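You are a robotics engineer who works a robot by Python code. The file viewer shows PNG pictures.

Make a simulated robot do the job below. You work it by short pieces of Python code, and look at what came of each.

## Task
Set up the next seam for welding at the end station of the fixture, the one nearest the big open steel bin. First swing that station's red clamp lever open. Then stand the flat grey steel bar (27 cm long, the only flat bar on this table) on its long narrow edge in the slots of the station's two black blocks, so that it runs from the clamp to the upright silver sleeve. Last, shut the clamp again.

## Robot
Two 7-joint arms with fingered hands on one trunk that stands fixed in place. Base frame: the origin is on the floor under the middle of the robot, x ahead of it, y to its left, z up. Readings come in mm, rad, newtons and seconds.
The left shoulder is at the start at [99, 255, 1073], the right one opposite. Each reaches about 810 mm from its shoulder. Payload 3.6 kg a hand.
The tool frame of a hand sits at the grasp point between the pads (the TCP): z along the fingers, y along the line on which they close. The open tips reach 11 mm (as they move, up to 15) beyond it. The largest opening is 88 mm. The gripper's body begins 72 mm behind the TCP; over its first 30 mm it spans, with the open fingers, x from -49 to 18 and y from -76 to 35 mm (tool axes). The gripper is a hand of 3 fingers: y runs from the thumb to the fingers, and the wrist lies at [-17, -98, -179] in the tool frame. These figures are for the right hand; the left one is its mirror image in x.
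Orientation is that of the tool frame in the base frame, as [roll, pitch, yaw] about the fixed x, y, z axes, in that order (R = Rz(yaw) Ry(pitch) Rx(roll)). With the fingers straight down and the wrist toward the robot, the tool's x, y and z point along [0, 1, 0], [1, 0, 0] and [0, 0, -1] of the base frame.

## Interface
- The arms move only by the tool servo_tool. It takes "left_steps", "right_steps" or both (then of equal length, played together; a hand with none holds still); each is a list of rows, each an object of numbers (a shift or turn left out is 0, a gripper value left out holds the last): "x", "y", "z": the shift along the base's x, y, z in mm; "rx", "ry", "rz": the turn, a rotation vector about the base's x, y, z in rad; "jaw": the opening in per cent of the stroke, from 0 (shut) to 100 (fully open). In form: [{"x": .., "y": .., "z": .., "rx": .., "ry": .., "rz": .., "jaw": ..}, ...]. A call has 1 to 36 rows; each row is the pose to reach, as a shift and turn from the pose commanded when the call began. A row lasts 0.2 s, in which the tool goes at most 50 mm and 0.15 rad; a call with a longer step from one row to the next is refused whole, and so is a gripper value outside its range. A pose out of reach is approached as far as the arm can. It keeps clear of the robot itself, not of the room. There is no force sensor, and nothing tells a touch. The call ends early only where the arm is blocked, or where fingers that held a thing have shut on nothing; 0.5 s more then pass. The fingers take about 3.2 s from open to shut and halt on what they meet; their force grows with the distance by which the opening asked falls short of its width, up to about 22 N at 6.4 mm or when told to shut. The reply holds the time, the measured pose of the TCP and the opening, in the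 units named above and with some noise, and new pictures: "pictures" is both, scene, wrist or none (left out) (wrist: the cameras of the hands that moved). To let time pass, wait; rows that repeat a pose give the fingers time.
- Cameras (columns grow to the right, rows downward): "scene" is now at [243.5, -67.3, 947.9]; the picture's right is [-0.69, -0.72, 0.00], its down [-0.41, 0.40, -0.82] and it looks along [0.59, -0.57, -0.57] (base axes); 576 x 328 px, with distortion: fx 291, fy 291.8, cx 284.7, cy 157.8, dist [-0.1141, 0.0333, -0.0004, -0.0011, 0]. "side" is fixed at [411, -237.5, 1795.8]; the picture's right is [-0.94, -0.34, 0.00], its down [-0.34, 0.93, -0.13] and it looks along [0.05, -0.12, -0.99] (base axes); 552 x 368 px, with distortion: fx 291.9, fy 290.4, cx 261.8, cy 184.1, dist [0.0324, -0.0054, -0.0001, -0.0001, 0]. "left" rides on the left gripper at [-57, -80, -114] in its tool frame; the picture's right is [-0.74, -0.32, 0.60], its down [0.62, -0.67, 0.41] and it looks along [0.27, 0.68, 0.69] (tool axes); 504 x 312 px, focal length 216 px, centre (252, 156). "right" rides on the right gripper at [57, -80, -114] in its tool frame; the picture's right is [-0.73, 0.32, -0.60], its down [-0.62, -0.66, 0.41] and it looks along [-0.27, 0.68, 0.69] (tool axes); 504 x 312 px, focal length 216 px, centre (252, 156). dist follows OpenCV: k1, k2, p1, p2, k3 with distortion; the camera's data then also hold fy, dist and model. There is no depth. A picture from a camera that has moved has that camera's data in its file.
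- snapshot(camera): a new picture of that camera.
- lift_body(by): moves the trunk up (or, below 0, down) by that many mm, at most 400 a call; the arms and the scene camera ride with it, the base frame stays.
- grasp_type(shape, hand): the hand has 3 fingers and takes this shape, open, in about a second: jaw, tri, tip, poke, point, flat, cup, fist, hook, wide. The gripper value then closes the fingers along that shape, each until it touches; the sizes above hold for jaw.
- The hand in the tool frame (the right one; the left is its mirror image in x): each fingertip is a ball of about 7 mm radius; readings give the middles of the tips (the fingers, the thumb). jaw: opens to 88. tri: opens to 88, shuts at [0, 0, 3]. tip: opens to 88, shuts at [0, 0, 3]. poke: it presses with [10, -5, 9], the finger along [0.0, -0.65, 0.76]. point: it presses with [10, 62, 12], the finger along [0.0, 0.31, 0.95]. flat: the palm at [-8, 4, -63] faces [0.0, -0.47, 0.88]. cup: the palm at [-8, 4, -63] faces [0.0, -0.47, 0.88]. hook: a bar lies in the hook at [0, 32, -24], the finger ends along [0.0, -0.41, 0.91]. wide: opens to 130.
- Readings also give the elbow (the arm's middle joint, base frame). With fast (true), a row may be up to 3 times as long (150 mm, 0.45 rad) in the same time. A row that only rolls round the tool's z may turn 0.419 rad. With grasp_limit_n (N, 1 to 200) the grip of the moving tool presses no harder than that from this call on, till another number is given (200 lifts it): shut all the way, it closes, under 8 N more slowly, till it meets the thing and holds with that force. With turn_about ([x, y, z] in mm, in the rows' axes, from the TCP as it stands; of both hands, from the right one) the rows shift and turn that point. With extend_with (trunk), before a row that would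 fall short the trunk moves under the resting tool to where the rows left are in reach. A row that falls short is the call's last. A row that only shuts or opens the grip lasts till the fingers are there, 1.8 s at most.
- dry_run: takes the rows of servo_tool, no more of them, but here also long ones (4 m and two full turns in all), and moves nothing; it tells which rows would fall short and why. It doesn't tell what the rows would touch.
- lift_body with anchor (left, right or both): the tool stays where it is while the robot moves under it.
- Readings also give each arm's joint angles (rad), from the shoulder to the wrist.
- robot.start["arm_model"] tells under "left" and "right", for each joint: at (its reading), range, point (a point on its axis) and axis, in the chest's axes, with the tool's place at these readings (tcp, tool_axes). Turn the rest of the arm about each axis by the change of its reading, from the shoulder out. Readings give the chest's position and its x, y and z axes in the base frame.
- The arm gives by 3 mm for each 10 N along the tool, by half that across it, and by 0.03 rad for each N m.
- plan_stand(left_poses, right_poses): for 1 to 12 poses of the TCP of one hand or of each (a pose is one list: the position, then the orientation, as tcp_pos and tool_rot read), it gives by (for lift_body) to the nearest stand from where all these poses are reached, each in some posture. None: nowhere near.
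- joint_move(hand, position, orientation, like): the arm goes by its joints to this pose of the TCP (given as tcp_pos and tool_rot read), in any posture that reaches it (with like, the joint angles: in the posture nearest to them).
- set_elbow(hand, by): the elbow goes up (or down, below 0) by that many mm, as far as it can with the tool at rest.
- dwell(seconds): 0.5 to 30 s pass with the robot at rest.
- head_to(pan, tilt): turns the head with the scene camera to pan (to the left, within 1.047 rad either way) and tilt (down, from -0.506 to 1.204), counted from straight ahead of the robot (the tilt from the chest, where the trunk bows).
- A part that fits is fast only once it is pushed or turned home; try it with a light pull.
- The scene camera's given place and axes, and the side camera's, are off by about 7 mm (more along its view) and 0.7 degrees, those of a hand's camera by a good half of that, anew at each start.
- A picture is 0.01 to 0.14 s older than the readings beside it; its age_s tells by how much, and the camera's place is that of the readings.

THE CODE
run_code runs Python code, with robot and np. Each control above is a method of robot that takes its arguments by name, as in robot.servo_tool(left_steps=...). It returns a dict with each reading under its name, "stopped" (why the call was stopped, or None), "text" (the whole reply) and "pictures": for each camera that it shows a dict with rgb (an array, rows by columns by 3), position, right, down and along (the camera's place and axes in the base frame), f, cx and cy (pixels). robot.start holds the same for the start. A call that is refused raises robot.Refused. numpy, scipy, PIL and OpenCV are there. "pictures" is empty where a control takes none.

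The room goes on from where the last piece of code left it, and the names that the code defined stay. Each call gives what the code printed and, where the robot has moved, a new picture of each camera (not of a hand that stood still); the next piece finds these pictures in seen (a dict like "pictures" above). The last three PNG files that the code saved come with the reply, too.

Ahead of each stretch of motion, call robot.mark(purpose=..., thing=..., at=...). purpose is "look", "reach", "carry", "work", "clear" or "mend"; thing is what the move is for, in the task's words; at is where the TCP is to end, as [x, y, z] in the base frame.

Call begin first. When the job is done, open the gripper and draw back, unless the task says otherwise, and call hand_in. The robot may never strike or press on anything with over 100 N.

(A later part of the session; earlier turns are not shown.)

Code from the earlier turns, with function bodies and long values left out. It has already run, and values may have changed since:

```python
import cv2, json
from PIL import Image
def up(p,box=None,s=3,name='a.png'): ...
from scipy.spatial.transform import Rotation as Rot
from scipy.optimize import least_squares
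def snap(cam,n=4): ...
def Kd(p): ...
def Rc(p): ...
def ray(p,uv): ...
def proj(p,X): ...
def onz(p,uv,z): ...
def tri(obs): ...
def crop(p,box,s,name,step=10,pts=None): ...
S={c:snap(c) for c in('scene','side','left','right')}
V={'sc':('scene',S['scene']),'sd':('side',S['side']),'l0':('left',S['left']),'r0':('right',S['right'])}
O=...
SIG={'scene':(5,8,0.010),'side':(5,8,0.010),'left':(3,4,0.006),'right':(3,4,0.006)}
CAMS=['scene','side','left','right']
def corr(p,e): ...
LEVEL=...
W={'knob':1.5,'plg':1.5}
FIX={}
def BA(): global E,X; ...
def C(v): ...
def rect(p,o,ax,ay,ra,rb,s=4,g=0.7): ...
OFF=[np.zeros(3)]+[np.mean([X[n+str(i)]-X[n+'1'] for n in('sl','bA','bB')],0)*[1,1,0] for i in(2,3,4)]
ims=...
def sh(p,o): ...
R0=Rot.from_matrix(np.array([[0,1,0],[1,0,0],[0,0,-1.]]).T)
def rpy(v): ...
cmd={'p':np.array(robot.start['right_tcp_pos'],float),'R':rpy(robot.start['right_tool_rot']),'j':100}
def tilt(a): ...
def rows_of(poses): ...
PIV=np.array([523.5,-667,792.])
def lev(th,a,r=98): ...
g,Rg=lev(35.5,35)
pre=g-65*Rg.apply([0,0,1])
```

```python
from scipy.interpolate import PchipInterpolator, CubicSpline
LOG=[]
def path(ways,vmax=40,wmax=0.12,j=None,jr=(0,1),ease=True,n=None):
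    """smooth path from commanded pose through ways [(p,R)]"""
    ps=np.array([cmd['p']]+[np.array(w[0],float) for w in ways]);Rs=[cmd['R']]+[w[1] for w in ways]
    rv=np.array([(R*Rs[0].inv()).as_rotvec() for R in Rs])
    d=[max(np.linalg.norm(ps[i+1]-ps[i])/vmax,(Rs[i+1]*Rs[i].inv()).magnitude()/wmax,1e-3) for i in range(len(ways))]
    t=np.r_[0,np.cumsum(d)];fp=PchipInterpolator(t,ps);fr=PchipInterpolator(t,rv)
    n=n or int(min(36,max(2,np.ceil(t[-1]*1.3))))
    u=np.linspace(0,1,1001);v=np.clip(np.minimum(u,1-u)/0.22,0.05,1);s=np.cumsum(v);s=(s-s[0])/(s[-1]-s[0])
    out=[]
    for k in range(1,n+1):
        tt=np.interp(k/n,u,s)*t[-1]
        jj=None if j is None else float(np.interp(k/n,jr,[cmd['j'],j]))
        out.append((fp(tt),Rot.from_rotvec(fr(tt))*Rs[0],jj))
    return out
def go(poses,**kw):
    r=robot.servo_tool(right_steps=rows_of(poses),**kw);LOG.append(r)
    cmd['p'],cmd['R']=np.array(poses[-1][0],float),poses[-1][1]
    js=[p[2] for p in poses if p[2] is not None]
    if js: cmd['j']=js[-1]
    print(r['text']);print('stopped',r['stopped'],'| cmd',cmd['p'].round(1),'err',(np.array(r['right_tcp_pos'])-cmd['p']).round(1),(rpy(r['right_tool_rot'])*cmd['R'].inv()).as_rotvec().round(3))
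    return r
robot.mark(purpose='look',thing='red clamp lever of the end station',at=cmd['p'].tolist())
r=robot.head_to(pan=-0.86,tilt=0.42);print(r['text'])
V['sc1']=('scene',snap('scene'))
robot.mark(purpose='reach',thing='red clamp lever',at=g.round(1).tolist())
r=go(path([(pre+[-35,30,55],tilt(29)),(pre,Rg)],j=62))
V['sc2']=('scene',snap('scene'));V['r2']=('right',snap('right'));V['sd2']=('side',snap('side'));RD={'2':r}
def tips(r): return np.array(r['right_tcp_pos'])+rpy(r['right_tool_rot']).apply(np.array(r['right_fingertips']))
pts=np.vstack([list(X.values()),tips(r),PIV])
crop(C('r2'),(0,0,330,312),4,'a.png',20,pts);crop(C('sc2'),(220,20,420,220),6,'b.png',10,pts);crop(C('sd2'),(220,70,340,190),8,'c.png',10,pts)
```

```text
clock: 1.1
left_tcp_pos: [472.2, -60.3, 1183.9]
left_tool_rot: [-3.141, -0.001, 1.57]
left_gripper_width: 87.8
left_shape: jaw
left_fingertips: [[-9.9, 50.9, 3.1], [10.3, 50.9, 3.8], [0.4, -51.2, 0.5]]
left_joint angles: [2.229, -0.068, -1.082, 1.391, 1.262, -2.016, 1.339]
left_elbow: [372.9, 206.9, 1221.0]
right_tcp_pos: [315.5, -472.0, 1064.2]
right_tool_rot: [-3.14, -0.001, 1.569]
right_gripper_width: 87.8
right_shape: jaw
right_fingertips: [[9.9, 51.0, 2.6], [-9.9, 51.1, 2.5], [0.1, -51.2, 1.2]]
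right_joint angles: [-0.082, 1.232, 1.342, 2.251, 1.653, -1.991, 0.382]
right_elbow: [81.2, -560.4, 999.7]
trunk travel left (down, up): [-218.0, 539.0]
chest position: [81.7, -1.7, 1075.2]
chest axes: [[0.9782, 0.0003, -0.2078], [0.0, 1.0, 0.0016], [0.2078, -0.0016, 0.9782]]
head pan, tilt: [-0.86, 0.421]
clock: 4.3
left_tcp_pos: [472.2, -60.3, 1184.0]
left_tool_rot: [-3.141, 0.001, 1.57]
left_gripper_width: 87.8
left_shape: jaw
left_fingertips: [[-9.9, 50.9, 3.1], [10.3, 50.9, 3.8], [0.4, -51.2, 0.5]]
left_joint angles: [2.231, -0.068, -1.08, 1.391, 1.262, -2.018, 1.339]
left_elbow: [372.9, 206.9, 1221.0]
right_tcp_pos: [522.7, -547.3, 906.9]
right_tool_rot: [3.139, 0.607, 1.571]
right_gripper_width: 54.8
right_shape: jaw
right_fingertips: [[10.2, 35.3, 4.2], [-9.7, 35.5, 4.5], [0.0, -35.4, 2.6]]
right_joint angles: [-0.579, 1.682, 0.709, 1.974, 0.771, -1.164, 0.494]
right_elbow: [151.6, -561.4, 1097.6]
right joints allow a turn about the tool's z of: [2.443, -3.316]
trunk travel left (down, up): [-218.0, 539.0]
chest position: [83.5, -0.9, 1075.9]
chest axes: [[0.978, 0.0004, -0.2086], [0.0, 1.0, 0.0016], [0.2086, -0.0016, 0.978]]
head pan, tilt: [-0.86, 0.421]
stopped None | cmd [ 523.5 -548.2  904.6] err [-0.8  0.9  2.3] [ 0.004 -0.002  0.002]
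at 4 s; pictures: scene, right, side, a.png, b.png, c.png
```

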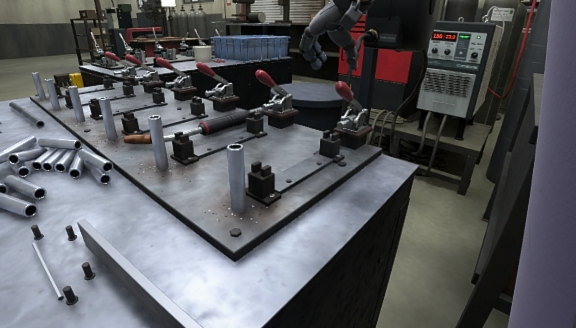

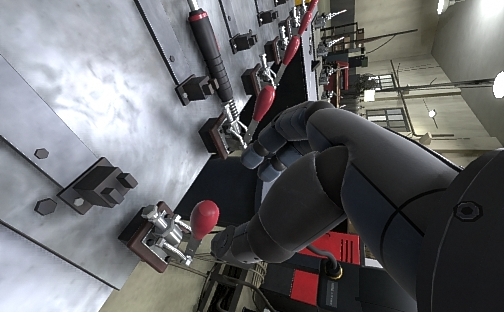

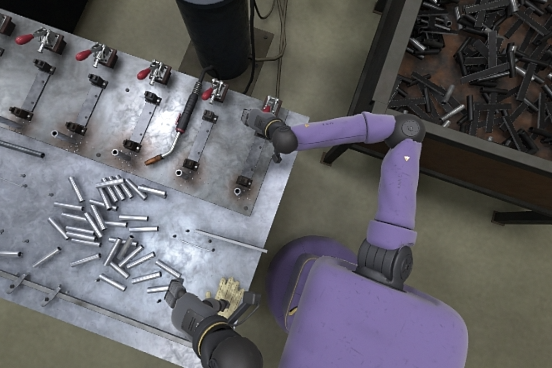

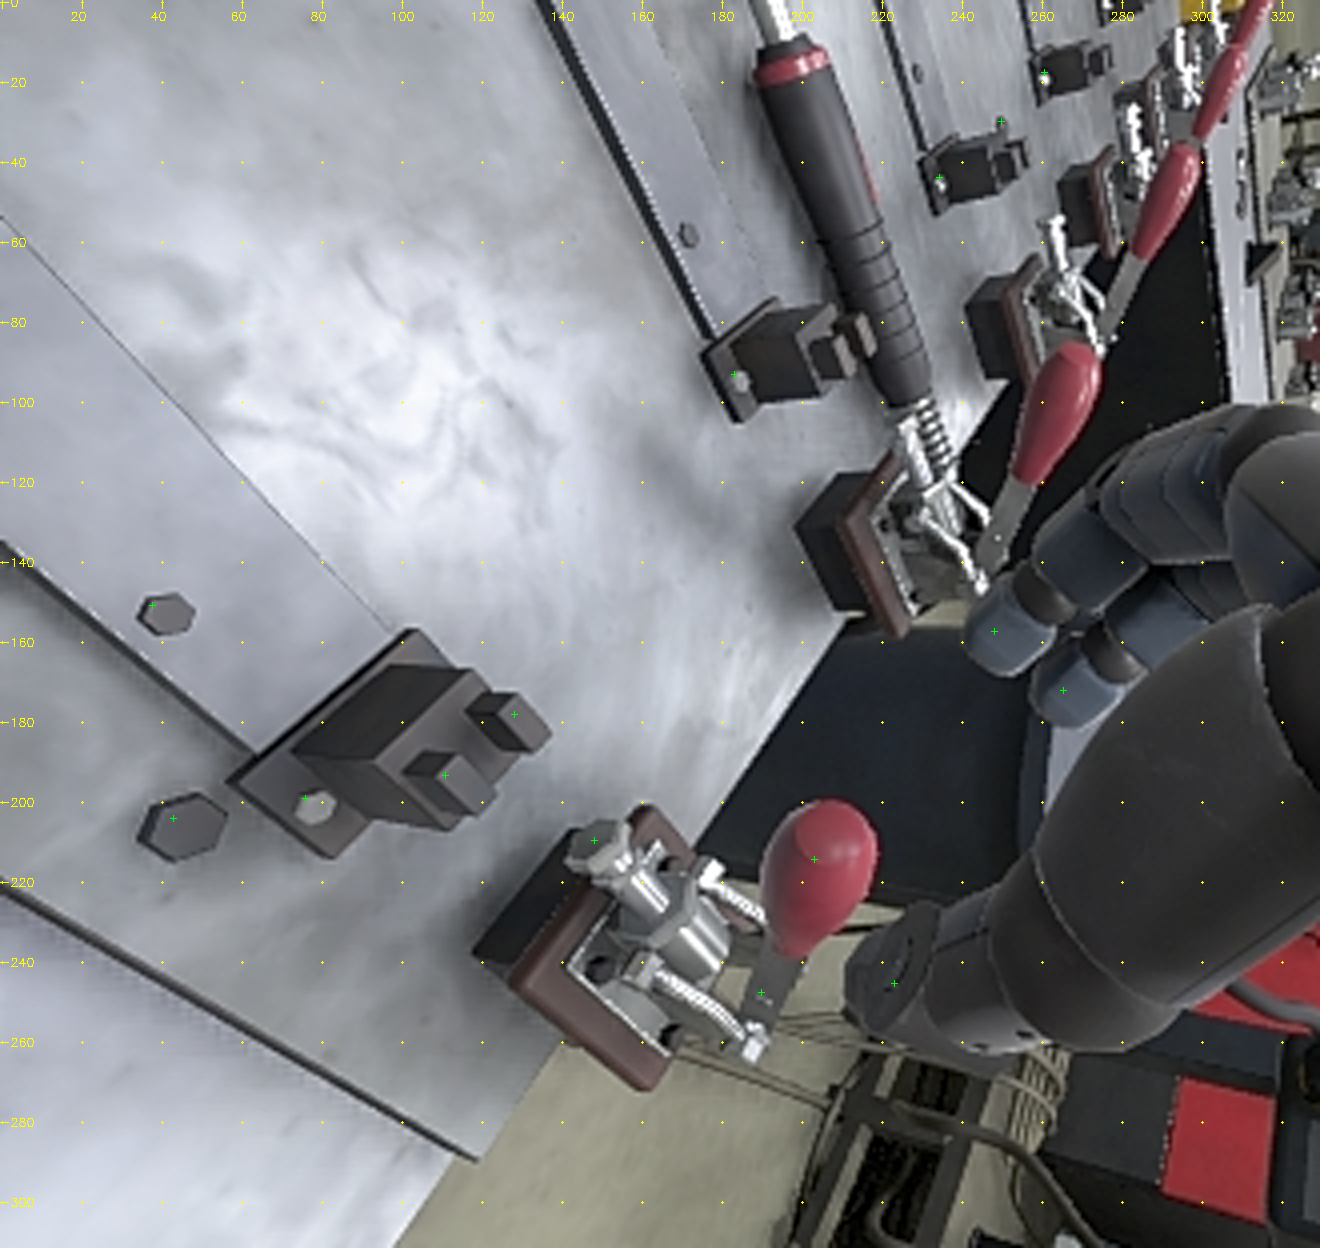

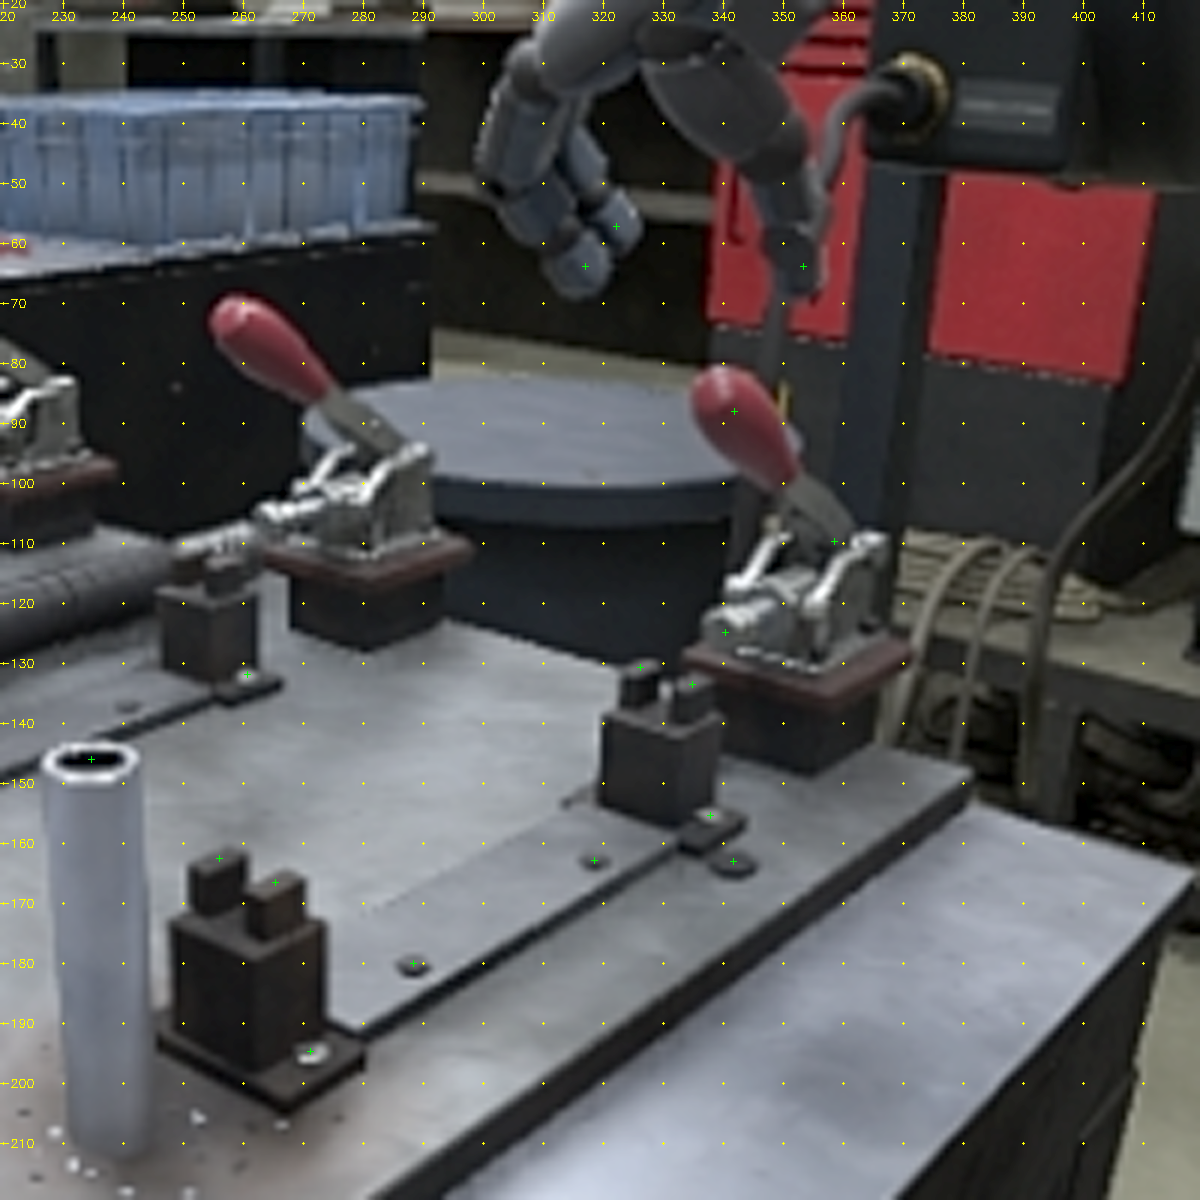

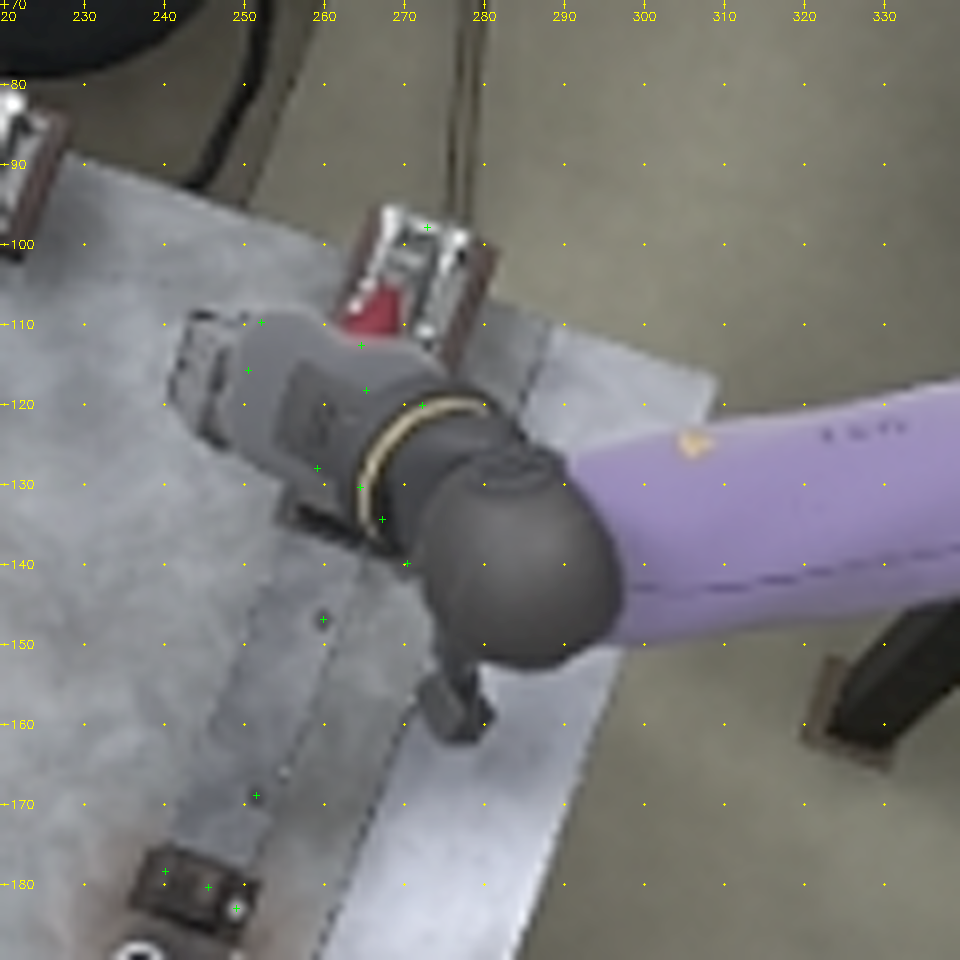

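```python
crop(C('r2'),(25,140,145,230),10,'a.png',10);crop(C('r2'),(110,130,300,295),7,'b.png',10);crop(C('r2'),(160,5,310,165),7,'c.png',10)
```

```text
at 4 s; pictures: a.png, b.png, c.png
```

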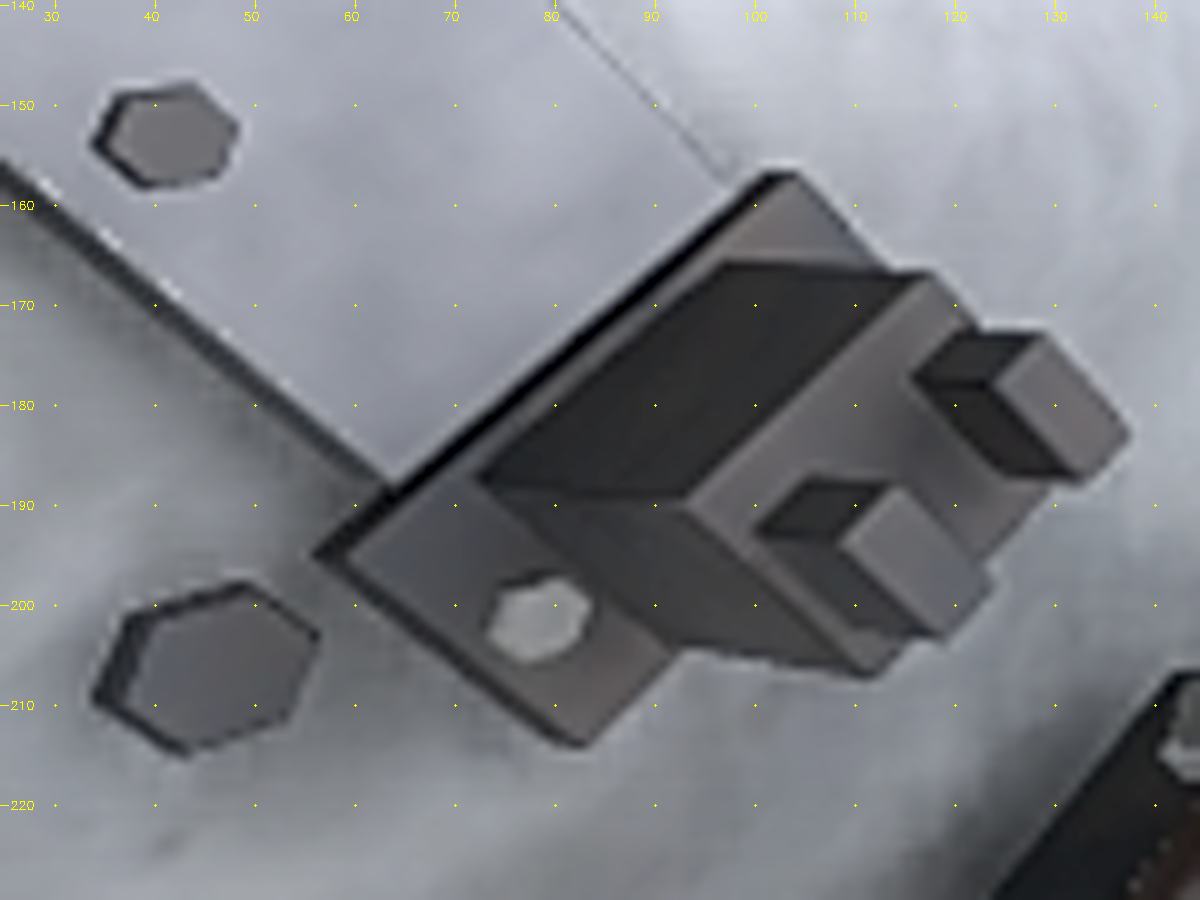

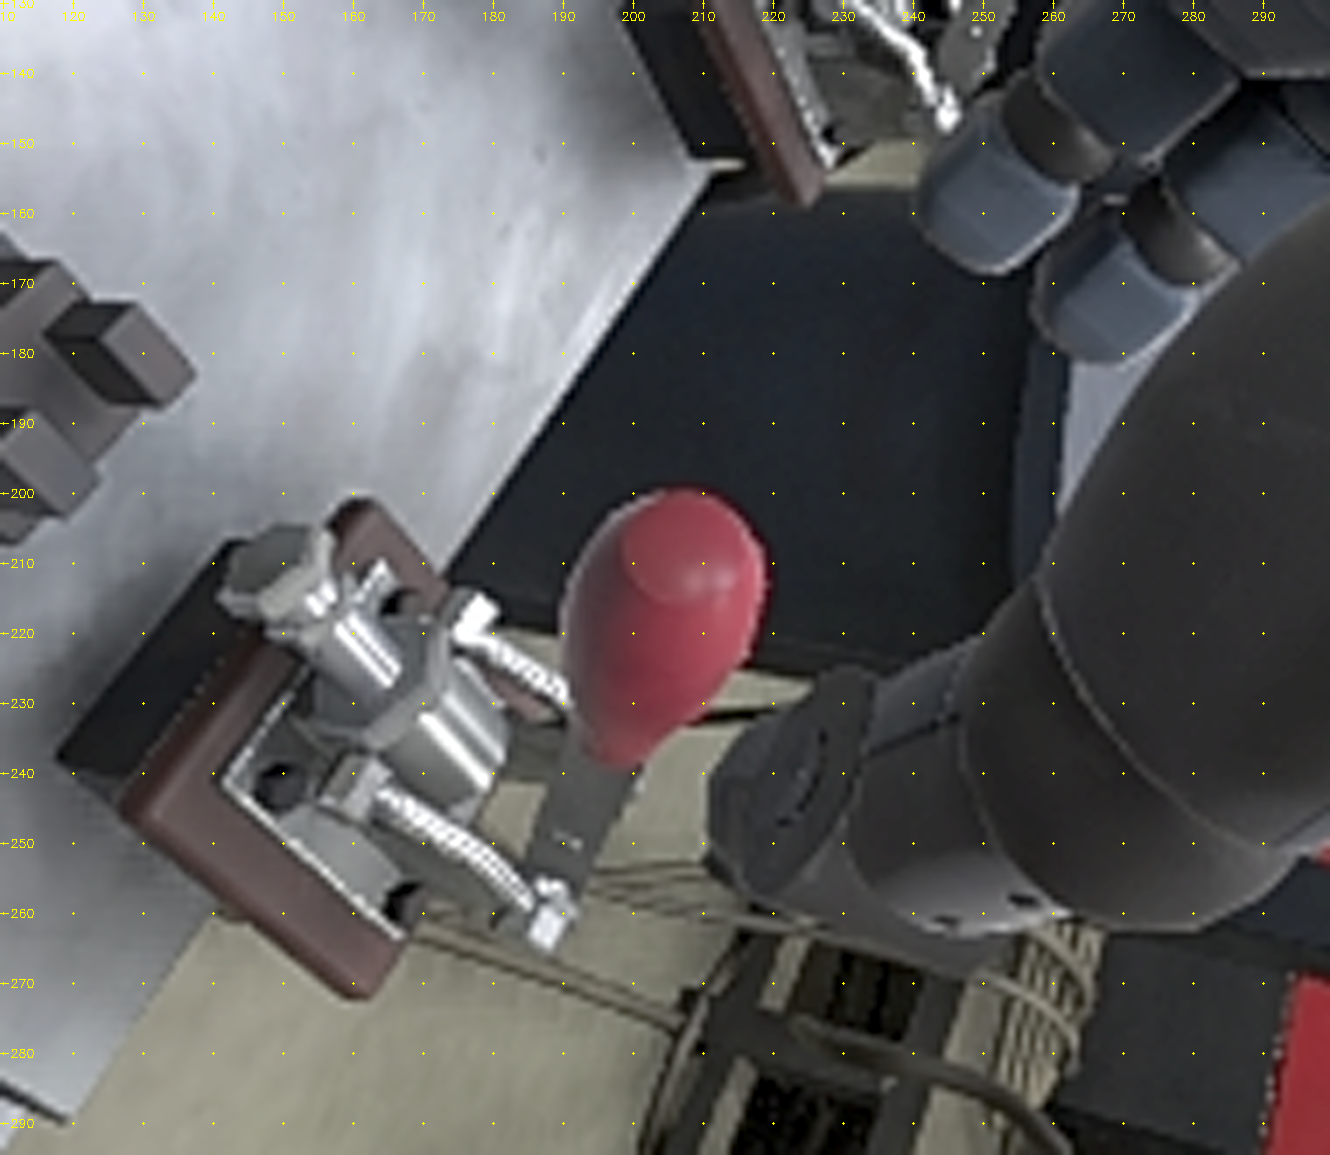

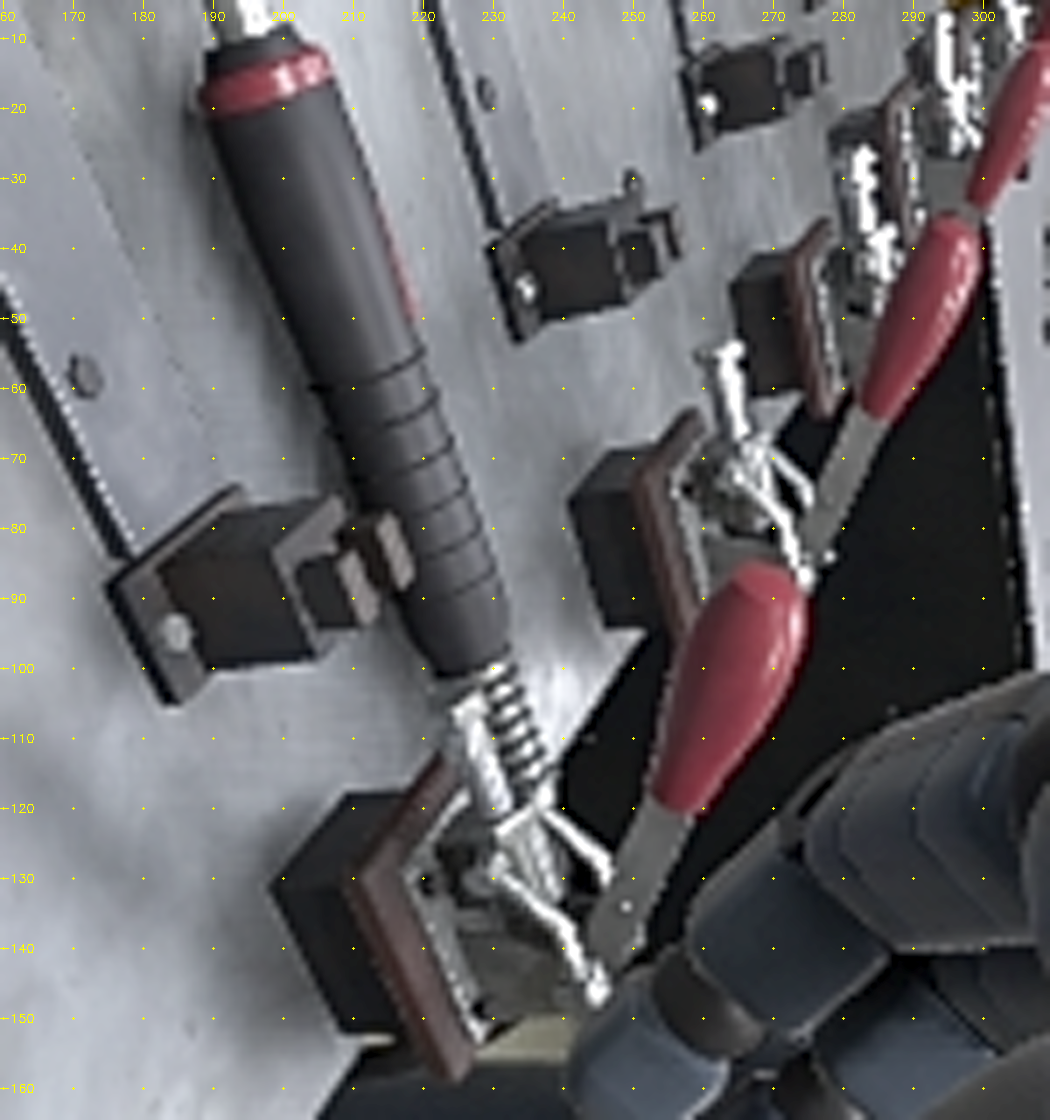

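```python
def add(v,d):
    for n,uv in d.items(): O.setdefault(n,{})[v]=uv
add('r2',{'s12':(41.9,152.8),'hex2':(46.6,206.0),'bB1':(78.8,201.3),'eB1':(130.8,180.2),'eB2':(116.4,195.6),'bB2':(185.0,94.8),'bB3':(234.9,45.6),'bB4':(260.7,19.3),'hex4':(250.2,30.9)})
O.pop('knob');O.pop('plg')
O['tip']={'r2':(206.4,207.6),'sc':(377.8,16.3),'sc2':(338.8,84.2),'r0':(257.3,172.0)}
O['plg']={'r2':(148.2,209.8),'sc':(375.8,62.8),'r0':(241.6,189.8)}
O['pin']={'r2':(187.6,263.0),'sc':(403.8,49.2),'sd':(276.9,99.6),'sc2':(365,111.5)}
O['lpin']={'r2':(191.5,250.3),'sc':(397,41.7)}
O['pcf']={'r2':(119.6,290.1),'sc':(417.2,90.2),'sc2':(381.5,148.2)}
# block B top corners, block A top corners
O['Bt1']={'r2':(92.6,189.7),'sc':(366.4,80.6),'r0':(219.2,184.5)}
O['Bt2']={'r2':(117.6,166.7),'sc':(353.2,75.7),'r0':(224.6,176.1)}
O['Bt3']={'r2':(111.6,207.4),'sc':(374.3,76.6),'r0':(227.6,191.4)}
O['At1']={'sc':(292.8,111.9),'r0':(147.0,130.8)}
O['At2']={'sc':(278.7,105.2),'r0':(156.0,122.6)}
O['At3']={'sc':(305.4,106.3),'r0':(157.6,139.0)}
LEVEL.append(['Bt1','Bt2','Bt3','At1','At2','At3'])
add('sc2',{'sl1':(234.7,146.2),'bA1':(271.4,194.9),'s11':(288.4,180.1),'s12':(318.5,162.8),'hex2':(341.8,163.2),'bB1':(337.8,155.4),'bB2':(260.6,132.1)})
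T=tips(r)
O['f1']={'r2':(251.0,158.5),'sc2':(316.3,64.3)};O['f2']={'r2':(267.2,171.8),'sc2':(322,57.0)}
FIX['f1']=(T[0],1.0);FIX['f2']=(T[1],1.0)
W.update(tip=0.6,plg=0.6,pin=0.7,lpin=0.7,f1=1.,f2=1.,Bt1=.5,Bt2=.5,Bt3=.5,At1=.5,At2=.5,At3=.5,eB1=.5,eB2=.5,eA1=.5,eA2=.5)
EV={}
def C(v): return corr(corr(V[v][1],E[V[v][0]]),EV.get(v,np.zeros(6)))
def BA(show=None):
    global E,X,EV
    names=list(O); X0=np.array([tri([(C(v),np.array(uv)) for v,uv in O[n].items()])[0] if n not in FIX else FIX[n][0] for n in names])
    vs=[v for v in V if any(v in O[n] for n in names)];m=24+6*len(vs)
    idx={v:[i for i,n in enumerate(names) if v in O[n]] for v in vs}
    uv={v:np.array([O[names[i]][v] for i in idx[v]]) for v in vs};w={v:np.array([[W.get(names[i],0.35)] for i in idx[v]]) for v in vs}
    def un(x): return {c:x[6*i:6*i+6] for i,c in enumerate(CAMS)},{v:x[24+6*i:30+6*i] for i,v in enumerate(vs)},x[m:].reshape(-1,3)
    def f(x):
        E,EV,XX=un(x);X=dict(zip(names,XX));r=[]
        for v in vs:
            c,p=V[v];q=corr(corr(p,E[c]),EV[v])
            r.append(((proj(q,XX[idx[v]])-uv[v])/w[v]).ravel())
            r.append(EV[v]/np.array([.4,.4,.4,.001,.001,.001]))
        for c in CAMS:
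            s=SIG[c];r.append(E[c]/np.array([s[0],s[0],s[1],s[2],s[2],s[2]]))
        for g in LEVEL:
            z=np.array([X[n][2] for n in g]);r.append((z-z.mean())/0.3)
        for n,(x0,s) in FIX.items(): r.append((X[n]-x0)/s)
        return np.concatenate(r)
    sol=least_squares(f,np.r_[np.concatenate([E[c] for c in CAMS]),np.zeros(m-24),X0.ravel()],loss='soft_l1',f_scale=2,x_scale='jac')
    E,EV,XX=un(sol.x);X=dict(zip(names,XX))
    Cv=np.linalg.inv(sol.jac.T@sol.jac);sd=np.sqrt(np.diag(Cv))[m:].reshape(-1,3)
    for c in CAMS: print(c,E[c][:3].round(1),np.degrees(E[c][3:]).round(2))
    for v in vs: print(v,EV[v][:3].round(1),np.degrees(EV[v][3:]).round(2))
    for i,n in enumerate(names):
        if show is None or n in show: print(n,X[n].round(1),sd[i].round(1),{v:tuple((proj(C(v),X[n])[0]-u).round(1).tolist()) for v,u in O[n].items()})
BA()
print(np.linalg.norm(X['bfp']-X['bnp']),np.linalg.norm(X['bfm']-X['bnm']),np.linalg.norm(X['bnp']-X['bnm']))
OFF=[np.zeros(3)]+[np.mean([X[n+str(i)]-X[n+'1'] for n in('sl','bA','bB')],0)*[1,1,0] for i in(2,3,4)]
xs=X['sl1'][0]
ims=[rect(C('r2'),OFF[1]+[xs+dx,0,0],[0,1,0],[0,0,1],(-550,-700),(890,740),4) for dx in(0,-19)]
Image.fromarray(np.hstack(ims)).save('a.png')
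```

```text
scene [-3.8  0.2 -0.4] [ 0.63 -0.91  0.66]
side [ 2.5  0.7 -0.2] [ 0.24  0.   -0.24]
left [-0.4  2.4  3.8] [-0.27  0.01 -0.16]
right [ 1.7 -1.2 -5.8] [ 0.11 -0.27 -0.01]
sc [-0.  0.  0.] [0.01 0.01 0.  ]
sd [ 0.  0. -0.] [ 0.  0. -0.]
l0 [-0.  0.  0.] [-0.01  0.   -0.  ]
r0 [0.2 0.1 0.1] [ 0.03 -0.03  0.02]
sc2 [-0. -0. -0.] [-0.01 -0.02  0.  ]
r2 [-0.2 -0.1 -0.1] [-0.02  0.02 -0.02]
sl1 [ 523.  -306.7  815.2] [1.5 1.3 1.2] {'sc': (-0.0, -0.0), 'sd': (0.2, 0.2), 'r0': (0.2, 0.1), 'l0': (-0.1, 0.1), 'sc2': (-0.0, 0.0)}
sl2 [ 732.5 -299.1  815.2] [1.8 1.4 1.2] {'sc': (-0.2, 0.0), 'sd': (0.1, -0.1), 'r0': (0.1, 0.0), 'l0': (0.1, 0.1)}
sl3 [ 961.4 -292.   815.1] [2.5 1.7 1.2] {'sc': (-0.3, -0.2), 'sd': (0.2, 0.1), 'r0': (0.1, 0.1), 'l0': (0.1, -0.1)}
sl4 [1179.1 -283.6  815.2] [3.3 2.  1.2] {'sc': (-0.1, 0.2), 'sd': (0.1, -0.1), 'r0': (0.0, -0.0), 'l0': (-0.1, -0.1)}
hex1 [ 483.  -265.2  719.8] [1.5 1.4 1.3] {'sc': (-0.2, -0.2), 'sd': (0.0, 0.1), 'r0': (-0.1, 0.1), 'l0': (0.1, -0.0)}
hex2 [ 483.  -538.4  719.8] [1.4 1.3 1.3] {'sc': (-0.1, 0.0), 'sd': (0.1, 0.0), 'r0': (0.2, -0.2), 'r2': (-0.1, 0.1), 'sc2': (-0.2, -0.1)}
hex3 [1068.6 -266.6  719.9] [3.  1.9 1.3] {'sc': (0.0, 0.1), 'sd': (-0.0, -0.0), 'l0': (-0.0, 0.0)}
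hex4 [1068.2 -538.3  719.9] [2.8 1.9 1.3] {'sc': (-0.1, 0.2), 'sd': (-0.1, 0.1), 'l0': (-0.1, 0.1), 'r0': (-0.1, 0.2), 'r2': (0.1, 0.2)}
bA1 [ 500.9 -354.9  726. ] [1.5 1.3 1.3] {'sc': (-0.0, 0.1), 'sd': (0.2, 0.2), 'r0': (0.1, 0.2), 'sc2': (-0.1, -0.0)}
bB1 [ 500.6 -553.   726. ] [1.4 1.3 1.3] {'sc': (0.1, 0.1), 'sd': (0.1, 0.0), 'r0': (0.1, -0.2), 'r2': (-0.0, -0.1), 'sc2': (0.2, 0.0)}
bA2 [ 710.9 -346.8  726. ] [1.8 1.4 1.3] {'sc': (-0.1, 0.0), 'sd': (-0.1, 0.0), 'r0': (0.1, 0.1), 'l0': (0.1, 0.1)}
bB2 [ 710.  -544.9  726. ] [1.7 1.4 1.3] {'sc': (0.3, -0.2), 'sd': (0.1, 0.0), 'r0': (0.2, 0.1), 'l0': (-0.4, -0.1), 'r2': (-0.2, 0.0), 'sc2': (0.1, -0.1)}
bA3 [ 940.3 -340.2  726. ] [2.4 1.7 1.3] {'sc': (-0.2, -0.1), 'sd': (-0.1, -0.0), 'r0': (-0.0, 0.2), 'l0': (0.2, 0.1)}
bB3 [ 939.2 -537.7  726. ] [2.3 1.7 1.3] {'sc': (0.0, -0.1), 'sd': (-0.1, 0.1), 'r0': (-0.2, 0.1), 'l0': (0.2, -0.2), 'r2': (0.0, -0.2)}
bA4 [1157.1 -331.5  726. ] [3.2 2.  1.3] {'sc': (-0.1, 0.0), 'sd': (-0.1, 0.0), 'r0': (0.1, 0.2), 'l0': (0.0, 0.1)}
bB4 [1156.5 -529.2  726. ] [3.1 2.  1.3] {'sc': (0.3, 0.1), 'sd': (-0.1, 0.1), 'r0': (-0.1, -0.3), 'l0': (0.0, -0.1), 'r2': (0.1, -0.1)}
s11 [ 510.7 -408.   726. ] [1.5 1.3 1.3] {'sc': (0.1, 0.1), 'sd': (0.0, 0.0), 'r0': (0.1, -0.2), 'sc2': (-0.0, 0.1)}
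s12 [ 510.9 -497.9  725.9] [1.4 1.2 1.3] {'sc': (-0.2, -0.1), 'sd': (-0.0, 0.0), 'r0': (0.3, -0.3), 'r2': (-0.1, 0.2), 'sc2': (-0.1, 0.0)}
pc [ 459.3 -241.3  714.3] [1.6 1.5 1.5] {'sc': (-0.2, -0.1), 'sd': (-0.1, -0.0), 'r0': (-0.5, 0.4), 'l0': (0.1, -0.4)}
pcb [ 458.5 -241.1  700.9] [1.6 1.5 1.6] {'sc': (-0.1, -0.1), 'r0': (-0.1, 0.3)}
st1 [692.8 -81.1 719.2] [2.1 1.8 1.6] {'sc': (0.0, -0.2), 'sd': (-0.0, 0.0), 'r0': (-0.1, -0.0), 'l0': (0.0, 0.1)}
st2 [ 655.9 -114.7  719.3] [2.  1.7 1.6] {'sc': (0.0, 0.0), 'sd': (-0.1, 0.1), 'r0': (-0.0, 0.1), 'l0': (-0.0, -0.0)}
st3 [ 564.7 -107.5  719.3] [1.9 1.7 1.6] {'sc': (0.2, 0.2), 'sd': (-0.1, 0.1), 'r0': (-0.1, -0.1), 'l0': (-0.1, -0.3)}
st4 [542.4 -81.7 719.2] [1.9 1.8 1.6] {'sc': (0.0, -0.0), 'sd': (-0.3, 0.1), 'r0': (-0.0, -0.0), 'l0': (0.1, 0.0)}
bfp [ 626.8 -122.8  739.3] [2.  1.7 1.5] {'sc': (-0.0, -0.4), 'r0': (-0.0, 0.4), 'l0': (-0.2, 0.4)}
bfm [ 626.2 -131.7  739.4] [2.  1.6 1.5] {'sc': (0.0, 0.3), 'r0': (0.4, -0.8), 'l0': (0.3, 0.0)}
bnp [ 357.2 -141.1  739.4] [1.6 1.7 1.5] {'sc': (0.0, 0.0), 'sd': (0.1, -0.5), 'l0': (-0.2, 0.1)}
bnm [ 358.4 -150.5  739.4] [1.6 1.7 1.5] {'sc': (0.1, 0.0), 'sd': (-0.2, -0.2), 'l0': (-0.1, 0.1)}
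eA1 [ 532.7 -354.8  770.5] [1.6 1.4 1.3] {'sc': (0.1, -0.1), 'r0': (-0.1, -0.2), 'l0': (0.0, -0.0)}
eA2 [ 512.4 -354.5  770.5] [1.7 1.5 1.3] {'sc': (0.3, 0.3), 'r0': (0.2, -0.5)}
eB1 [ 532.3 -552.3  770.6] [1.4 1.4 1.3] {'sc': (0.1, 0.3), 'r0': (0.1, 0.1), 'r2': (0.0, -0.1)}
eB2 [ 512.3 -552.1  770.5] [1.4 1.4 1.3] {'sc': (-0.0, -0.0), 'r0': (1.0, -0.2), 'r2': (-0.3, -0.0)}
tip [ 521.1 -565.8  863.5] [1.6 1.9 1.4] {'r2': (0.5, 0.2), 'sc': (0.2, 0.6), 'sc2': (-0.2, 0.1), 'r0': (-0.7, -0.5)}
plg [ 522.6 -588.8  775.7] [1.6 1.8 1.8] {'r2': (0.1, 0.2), 'sc': (-0.4, -0.0), 'r0': (-0.2, 0.0)}
pin [ 506.  -670.3  793.9] [1.7 3.  1.9] {'r2': (-0.7, -0.5), 'sc': (0.0, -0.2), 'sd': (0.3, -1.0), 'sc2': (0.5, -0.6)}
lpin [ 512.  -643.8  811.3] [1.9 3.6 2.3] {'r2': (-0.0, -0.1), 'sc': (0.1, 0.0)}
pcf [ 458.  -677.6  715.6] [1.4 1.9 1.6] {'r2': (-0.0, -0.1), 'sc': (0.0, 0.0), 'sc2': (0.3, -0.1)}
Bt1 [ 507.3 -538.9  756.1] [1.4 1.3 1.3] {'r2': (0.1, -0.3), 'sc': (0.4, -0.4), 'r0': (-0.4, 0.6)}
Bt2 [ 538.1 -539.7  756.1] [1.4 1.4 1.3] {'r2': (0.1, 0.0), 'sc': (0.2, -0.1), 'r0': (-0.3, -0.2)}
Bt3 [ 507.  -566.   756.2] [1.4 1.4 1.3] {'r2': (0.1, -0.2), 'sc': (0.2, 0.4), 'r0': (-0.1, 0.4)}
At1 [ 507.5 -341.2  756.1] [1.6 1.4 1.3] {'sc': (0.1, 0.0), 'r0': (0.0, -0.1)}
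At2 [ 537.9 -341.4  756.1] [1.7 1.5 1.3] {'sc': (-0.1, -0.1), 'r0': (-0.1, 0.1)}
At3 [ 507.3 -368.1  756.2] [1.6 1.4 1.3] {'sc': (0.1, 0.2), 'r0': (0.1, -0.2)}
f1 [ 558.  -541.5  898.2] [0.9 0.9 0.8] {'r2': (-0.3, -0.3), 'sc2': (0.2, 0.3)}
f2 [ 558.3 -557.6  909.1] [0.9 0.9 0.8] {'r2': (0.2, 0.4), 'sc2': (-0.6, 1.0)}
270.22352219534156 268.4012344055072 9.482697736627165
at 4 s; pictures: a.png
```

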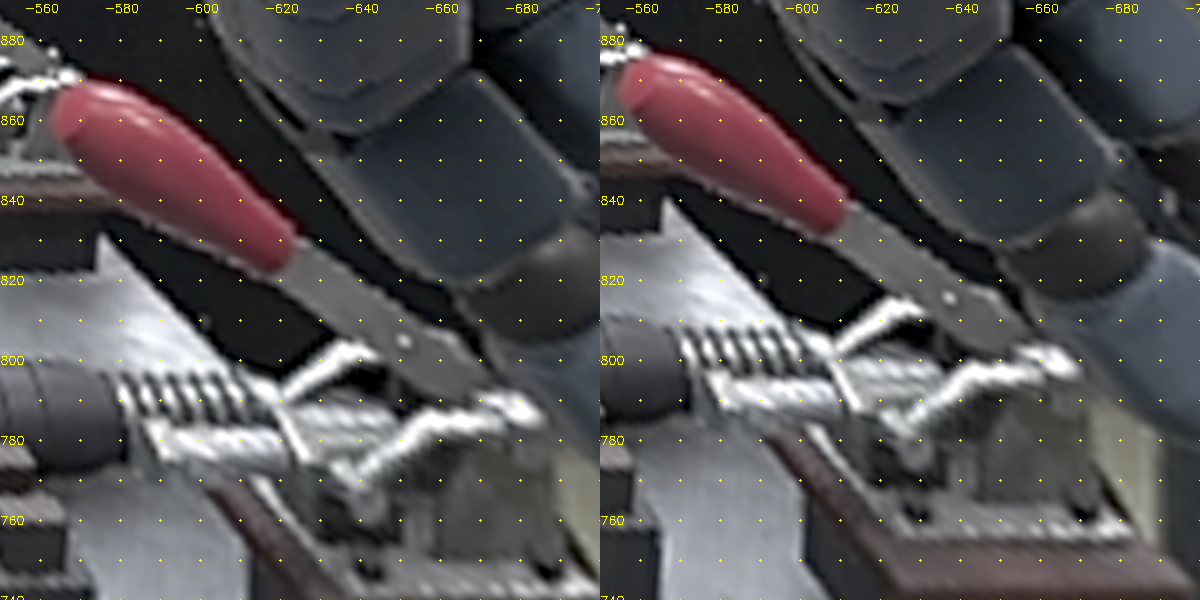

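```python
PIV=np.array([522.3,-669,792.])
cmd['p']=cmd['p']+np.array([-0.5,0.5,1.5])   # book-keeping: commanded pose as it reads
g,Rg=lev(34.8,35,100)
robot.mark(purpose='reach',thing='red clamp lever',at=g.round(1).tolist())
ps=path([(g,Rg)],j=45,n=5)+[(g,Rg,0)]
r=go(ps);RD['3']=r
def look(k):
    V['sc'+k]=('scene',snap('scene',3));V['r'+k]=('right',snap('right',3));V['sd'+k]=('side',snap('side',3))
look('3')
pts=np.vstack([X['tip'],X['plg'],X['pin'],tips(r)])
crop(C('r3'),(60,80,380,312),4,'a.png',20,pts);crop(C('sc3'),(280,20,420,170),7,'b.png',10,pts)
```

```text
clock: 7.4
left_tcp_pos: [472.3, -60.5, 1183.9]
left_tool_rot: [-3.141, -0.001, 1.57]
left_gripper_width: 87.8
left_shape: jaw
left_fingertips: [[-9.9, 50.9, 3.1], [10.3, 50.9, 3.8], [0.4, -51.2, 0.5]]
left_joint angles: [2.231, -0.068, -1.08, 1.391, 1.262, -2.018, 1.339]
left_elbow: [372.9, 206.9, 1221.0]
right_tcp_pos: [522.4, -585.0, 852.5]
right_tool_rot: [3.139, 0.607, 1.573]
right_gripper_width: 13.5
right_shape: jaw
right_fingertips: [[10.6, 13.4, 3.2], [-10.0, 13.5, 3.9], [2.0, -15.8, 2.0]]
right_joint angles: [-0.661, 1.66, 0.625, 1.861, 0.675, -0.976, 0.531]
right_elbow: [147.9, -563.9, 1083.8]
right joints allow a turn about the tool's z of: [2.443, -3.316]
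trunk travel left (down, up): [-218.0, 539.0]
chest position: [83.8, -1.0, 1075.9]
chest axes: [[0.9779, 0.0004, -0.2089], [0.0, 1.0, 0.0018], [0.2089, -0.0018, 0.9779]]
head pan, tilt: [-0.86, 0.421]
stopped None | cmd [ 522.3 -585.2  851.5] err [0.1 0.2 1. ] [ 0.004 -0.002  0.004]
at 7 s; pictures: scene, right, side, a.png, b.png
```

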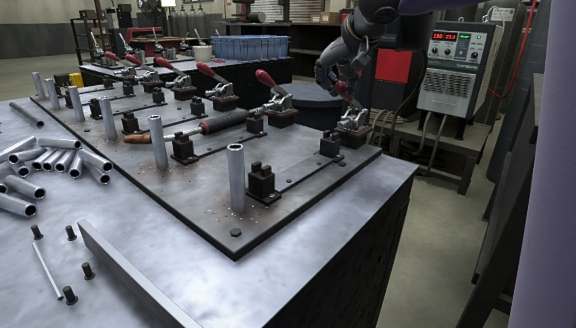

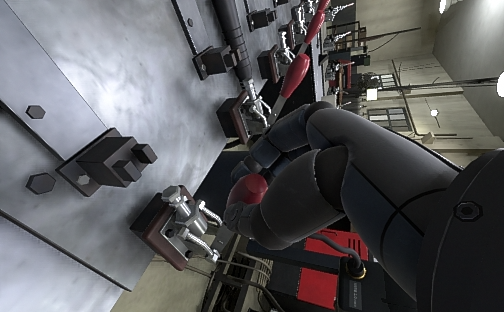

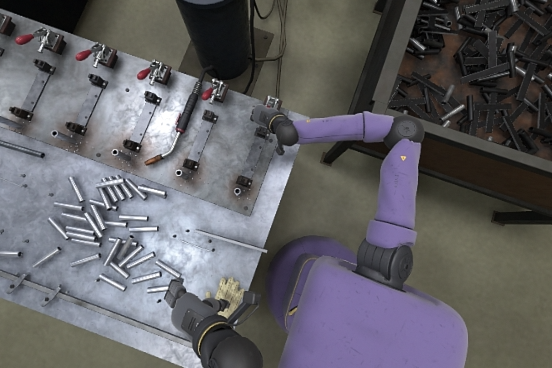

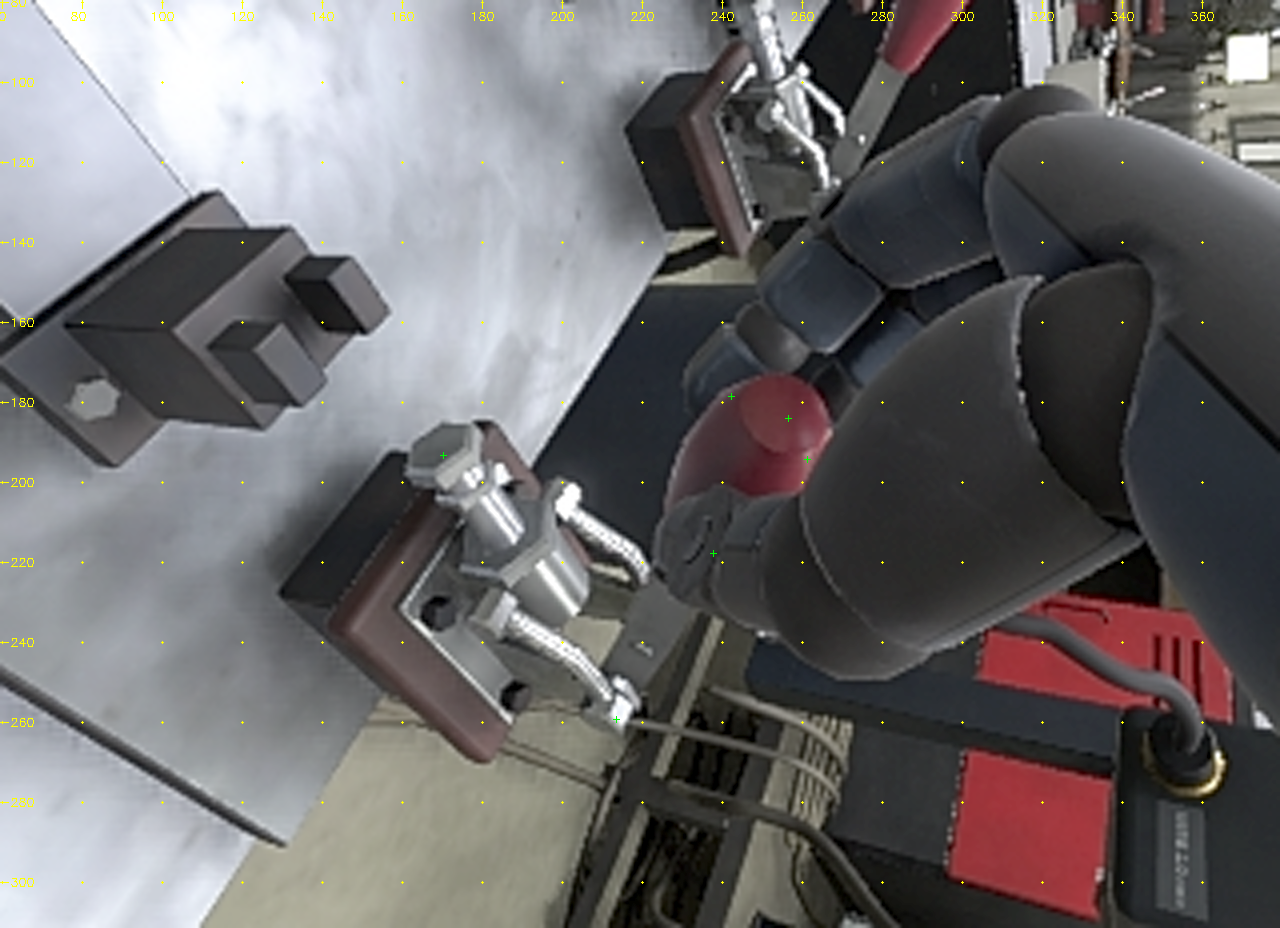

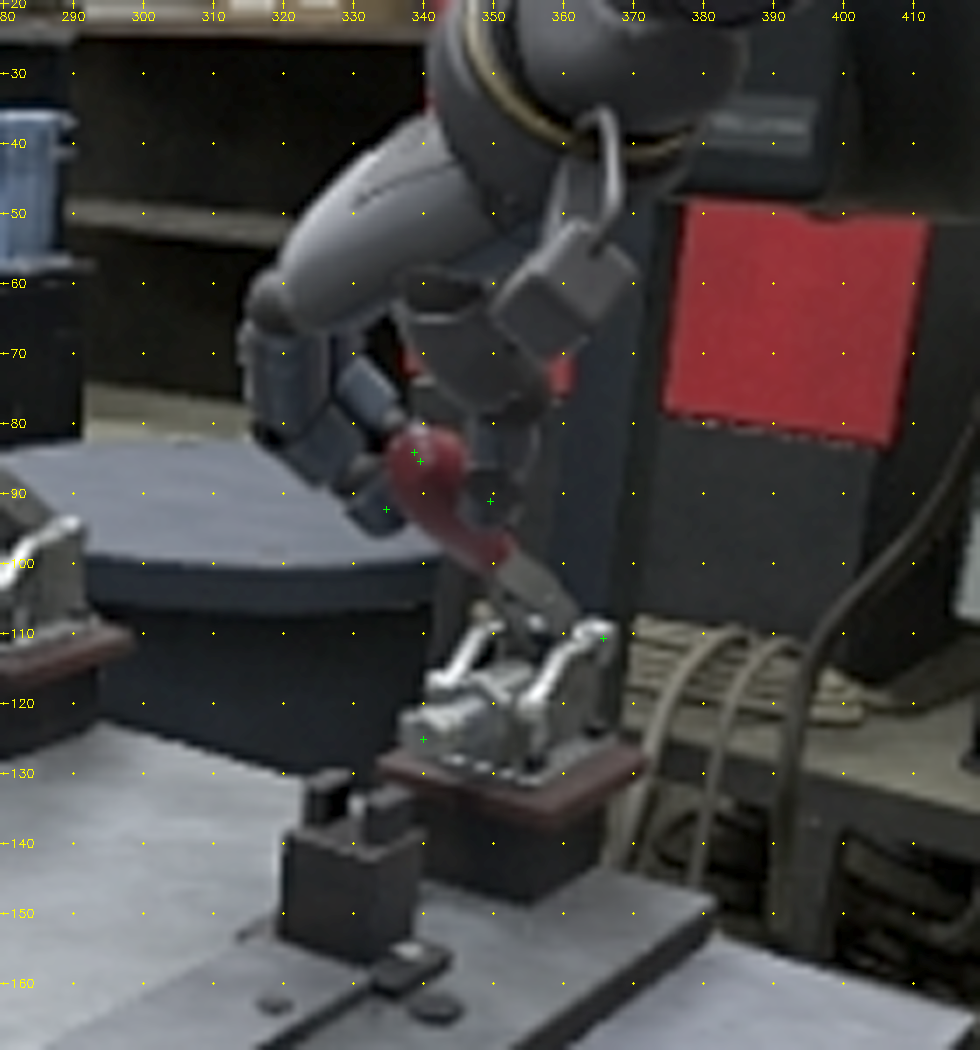

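```python
def A(th): return float(np.interp(th,[34.8,125],[35,5]))
def arc(t0,t1,n,r=100,j=None):
    u=np.linspace(0,1,1001);v=np.clip(np.minimum(u,1-u)/0.2,0.1,1);s=np.cumsum(v);s=(s-s[0])/(s[-1]-s[0])
    return [lev(t,A(t),r)+(j,) for t in t0+(t1-t0)*np.interp(np.arange(1,n+1)/n,u,s)]
robot.mark(purpose='work',thing='red clamp lever (swing open)',at=lev(90,A(90),100)[0].round(1).tolist())
r=go(arc(34.8,90,10));RD['4']=r
look('4')
def levpts(th): return [PIV+q*np.array([0,np.cos(np.radians(th)),np.sin(np.radians(th))]) for q in(0,30,60,126)]
pts=np.vstack([levpts(90),X['plg'],X['pin'],tips(r)])
crop(C('r4'),(60,80,380,312),4,'a.png',20,pts);crop(C('sc4'),(280,20,420,170),7,'b.png',10,pts)
```

```text
clock: 9.9
left_tcp_pos: [472.4, -60.6, 1183.9]
left_tool_rot: [-3.141, -0.001, 1.57]
left_gripper_width: 87.8
left_shape: jaw
left_fingertips: [[-9.9, 50.9, 3.1], [10.3, 50.9, 3.8], [0.4, -51.2, 0.5]]
left_joint angles: [2.231, -0.068, -1.08, 1.393, 1.262, -2.018, 1.339]
left_elbow: [372.9, 206.9, 1221.0]
right_tcp_pos: [521.0, -667.1, 894.4]
right_tool_rot: [-3.14, 0.283, 1.577]
right_gripper_width: 12.6
right_shape: jaw
right_fingertips: [[10.6, 13.4, 3.2], [-10.0, 13.5, 3.9], [2.0, -14.8, 2.2]]
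right_joint angles: [-0.524, 1.621, 0.691, 1.405, 1.429, -0.859, -0.162]
right_elbow: [137.7, -565.9, 1084.0]
right joints allow a turn about the tool's z of: [2.618, -1.047]
trunk travel left (down, up): [-218.0, 539.0]
chest position: [83.9, -1.2, 1075.9]
chest axes: [[0.9779, 0.0004, -0.2091], [0.0, 1.0, 0.002], [0.2091, -0.0019, 0.9779]]
head pan, tilt: [-0.86, 0.421]
stopped None | cmd [ 522.3 -668.1  894.9] err [-1.3  1.  -0.5] [0.007 0.002 0.006]
at 10 s; pictures: scene, right, side, a.png, b.png
```

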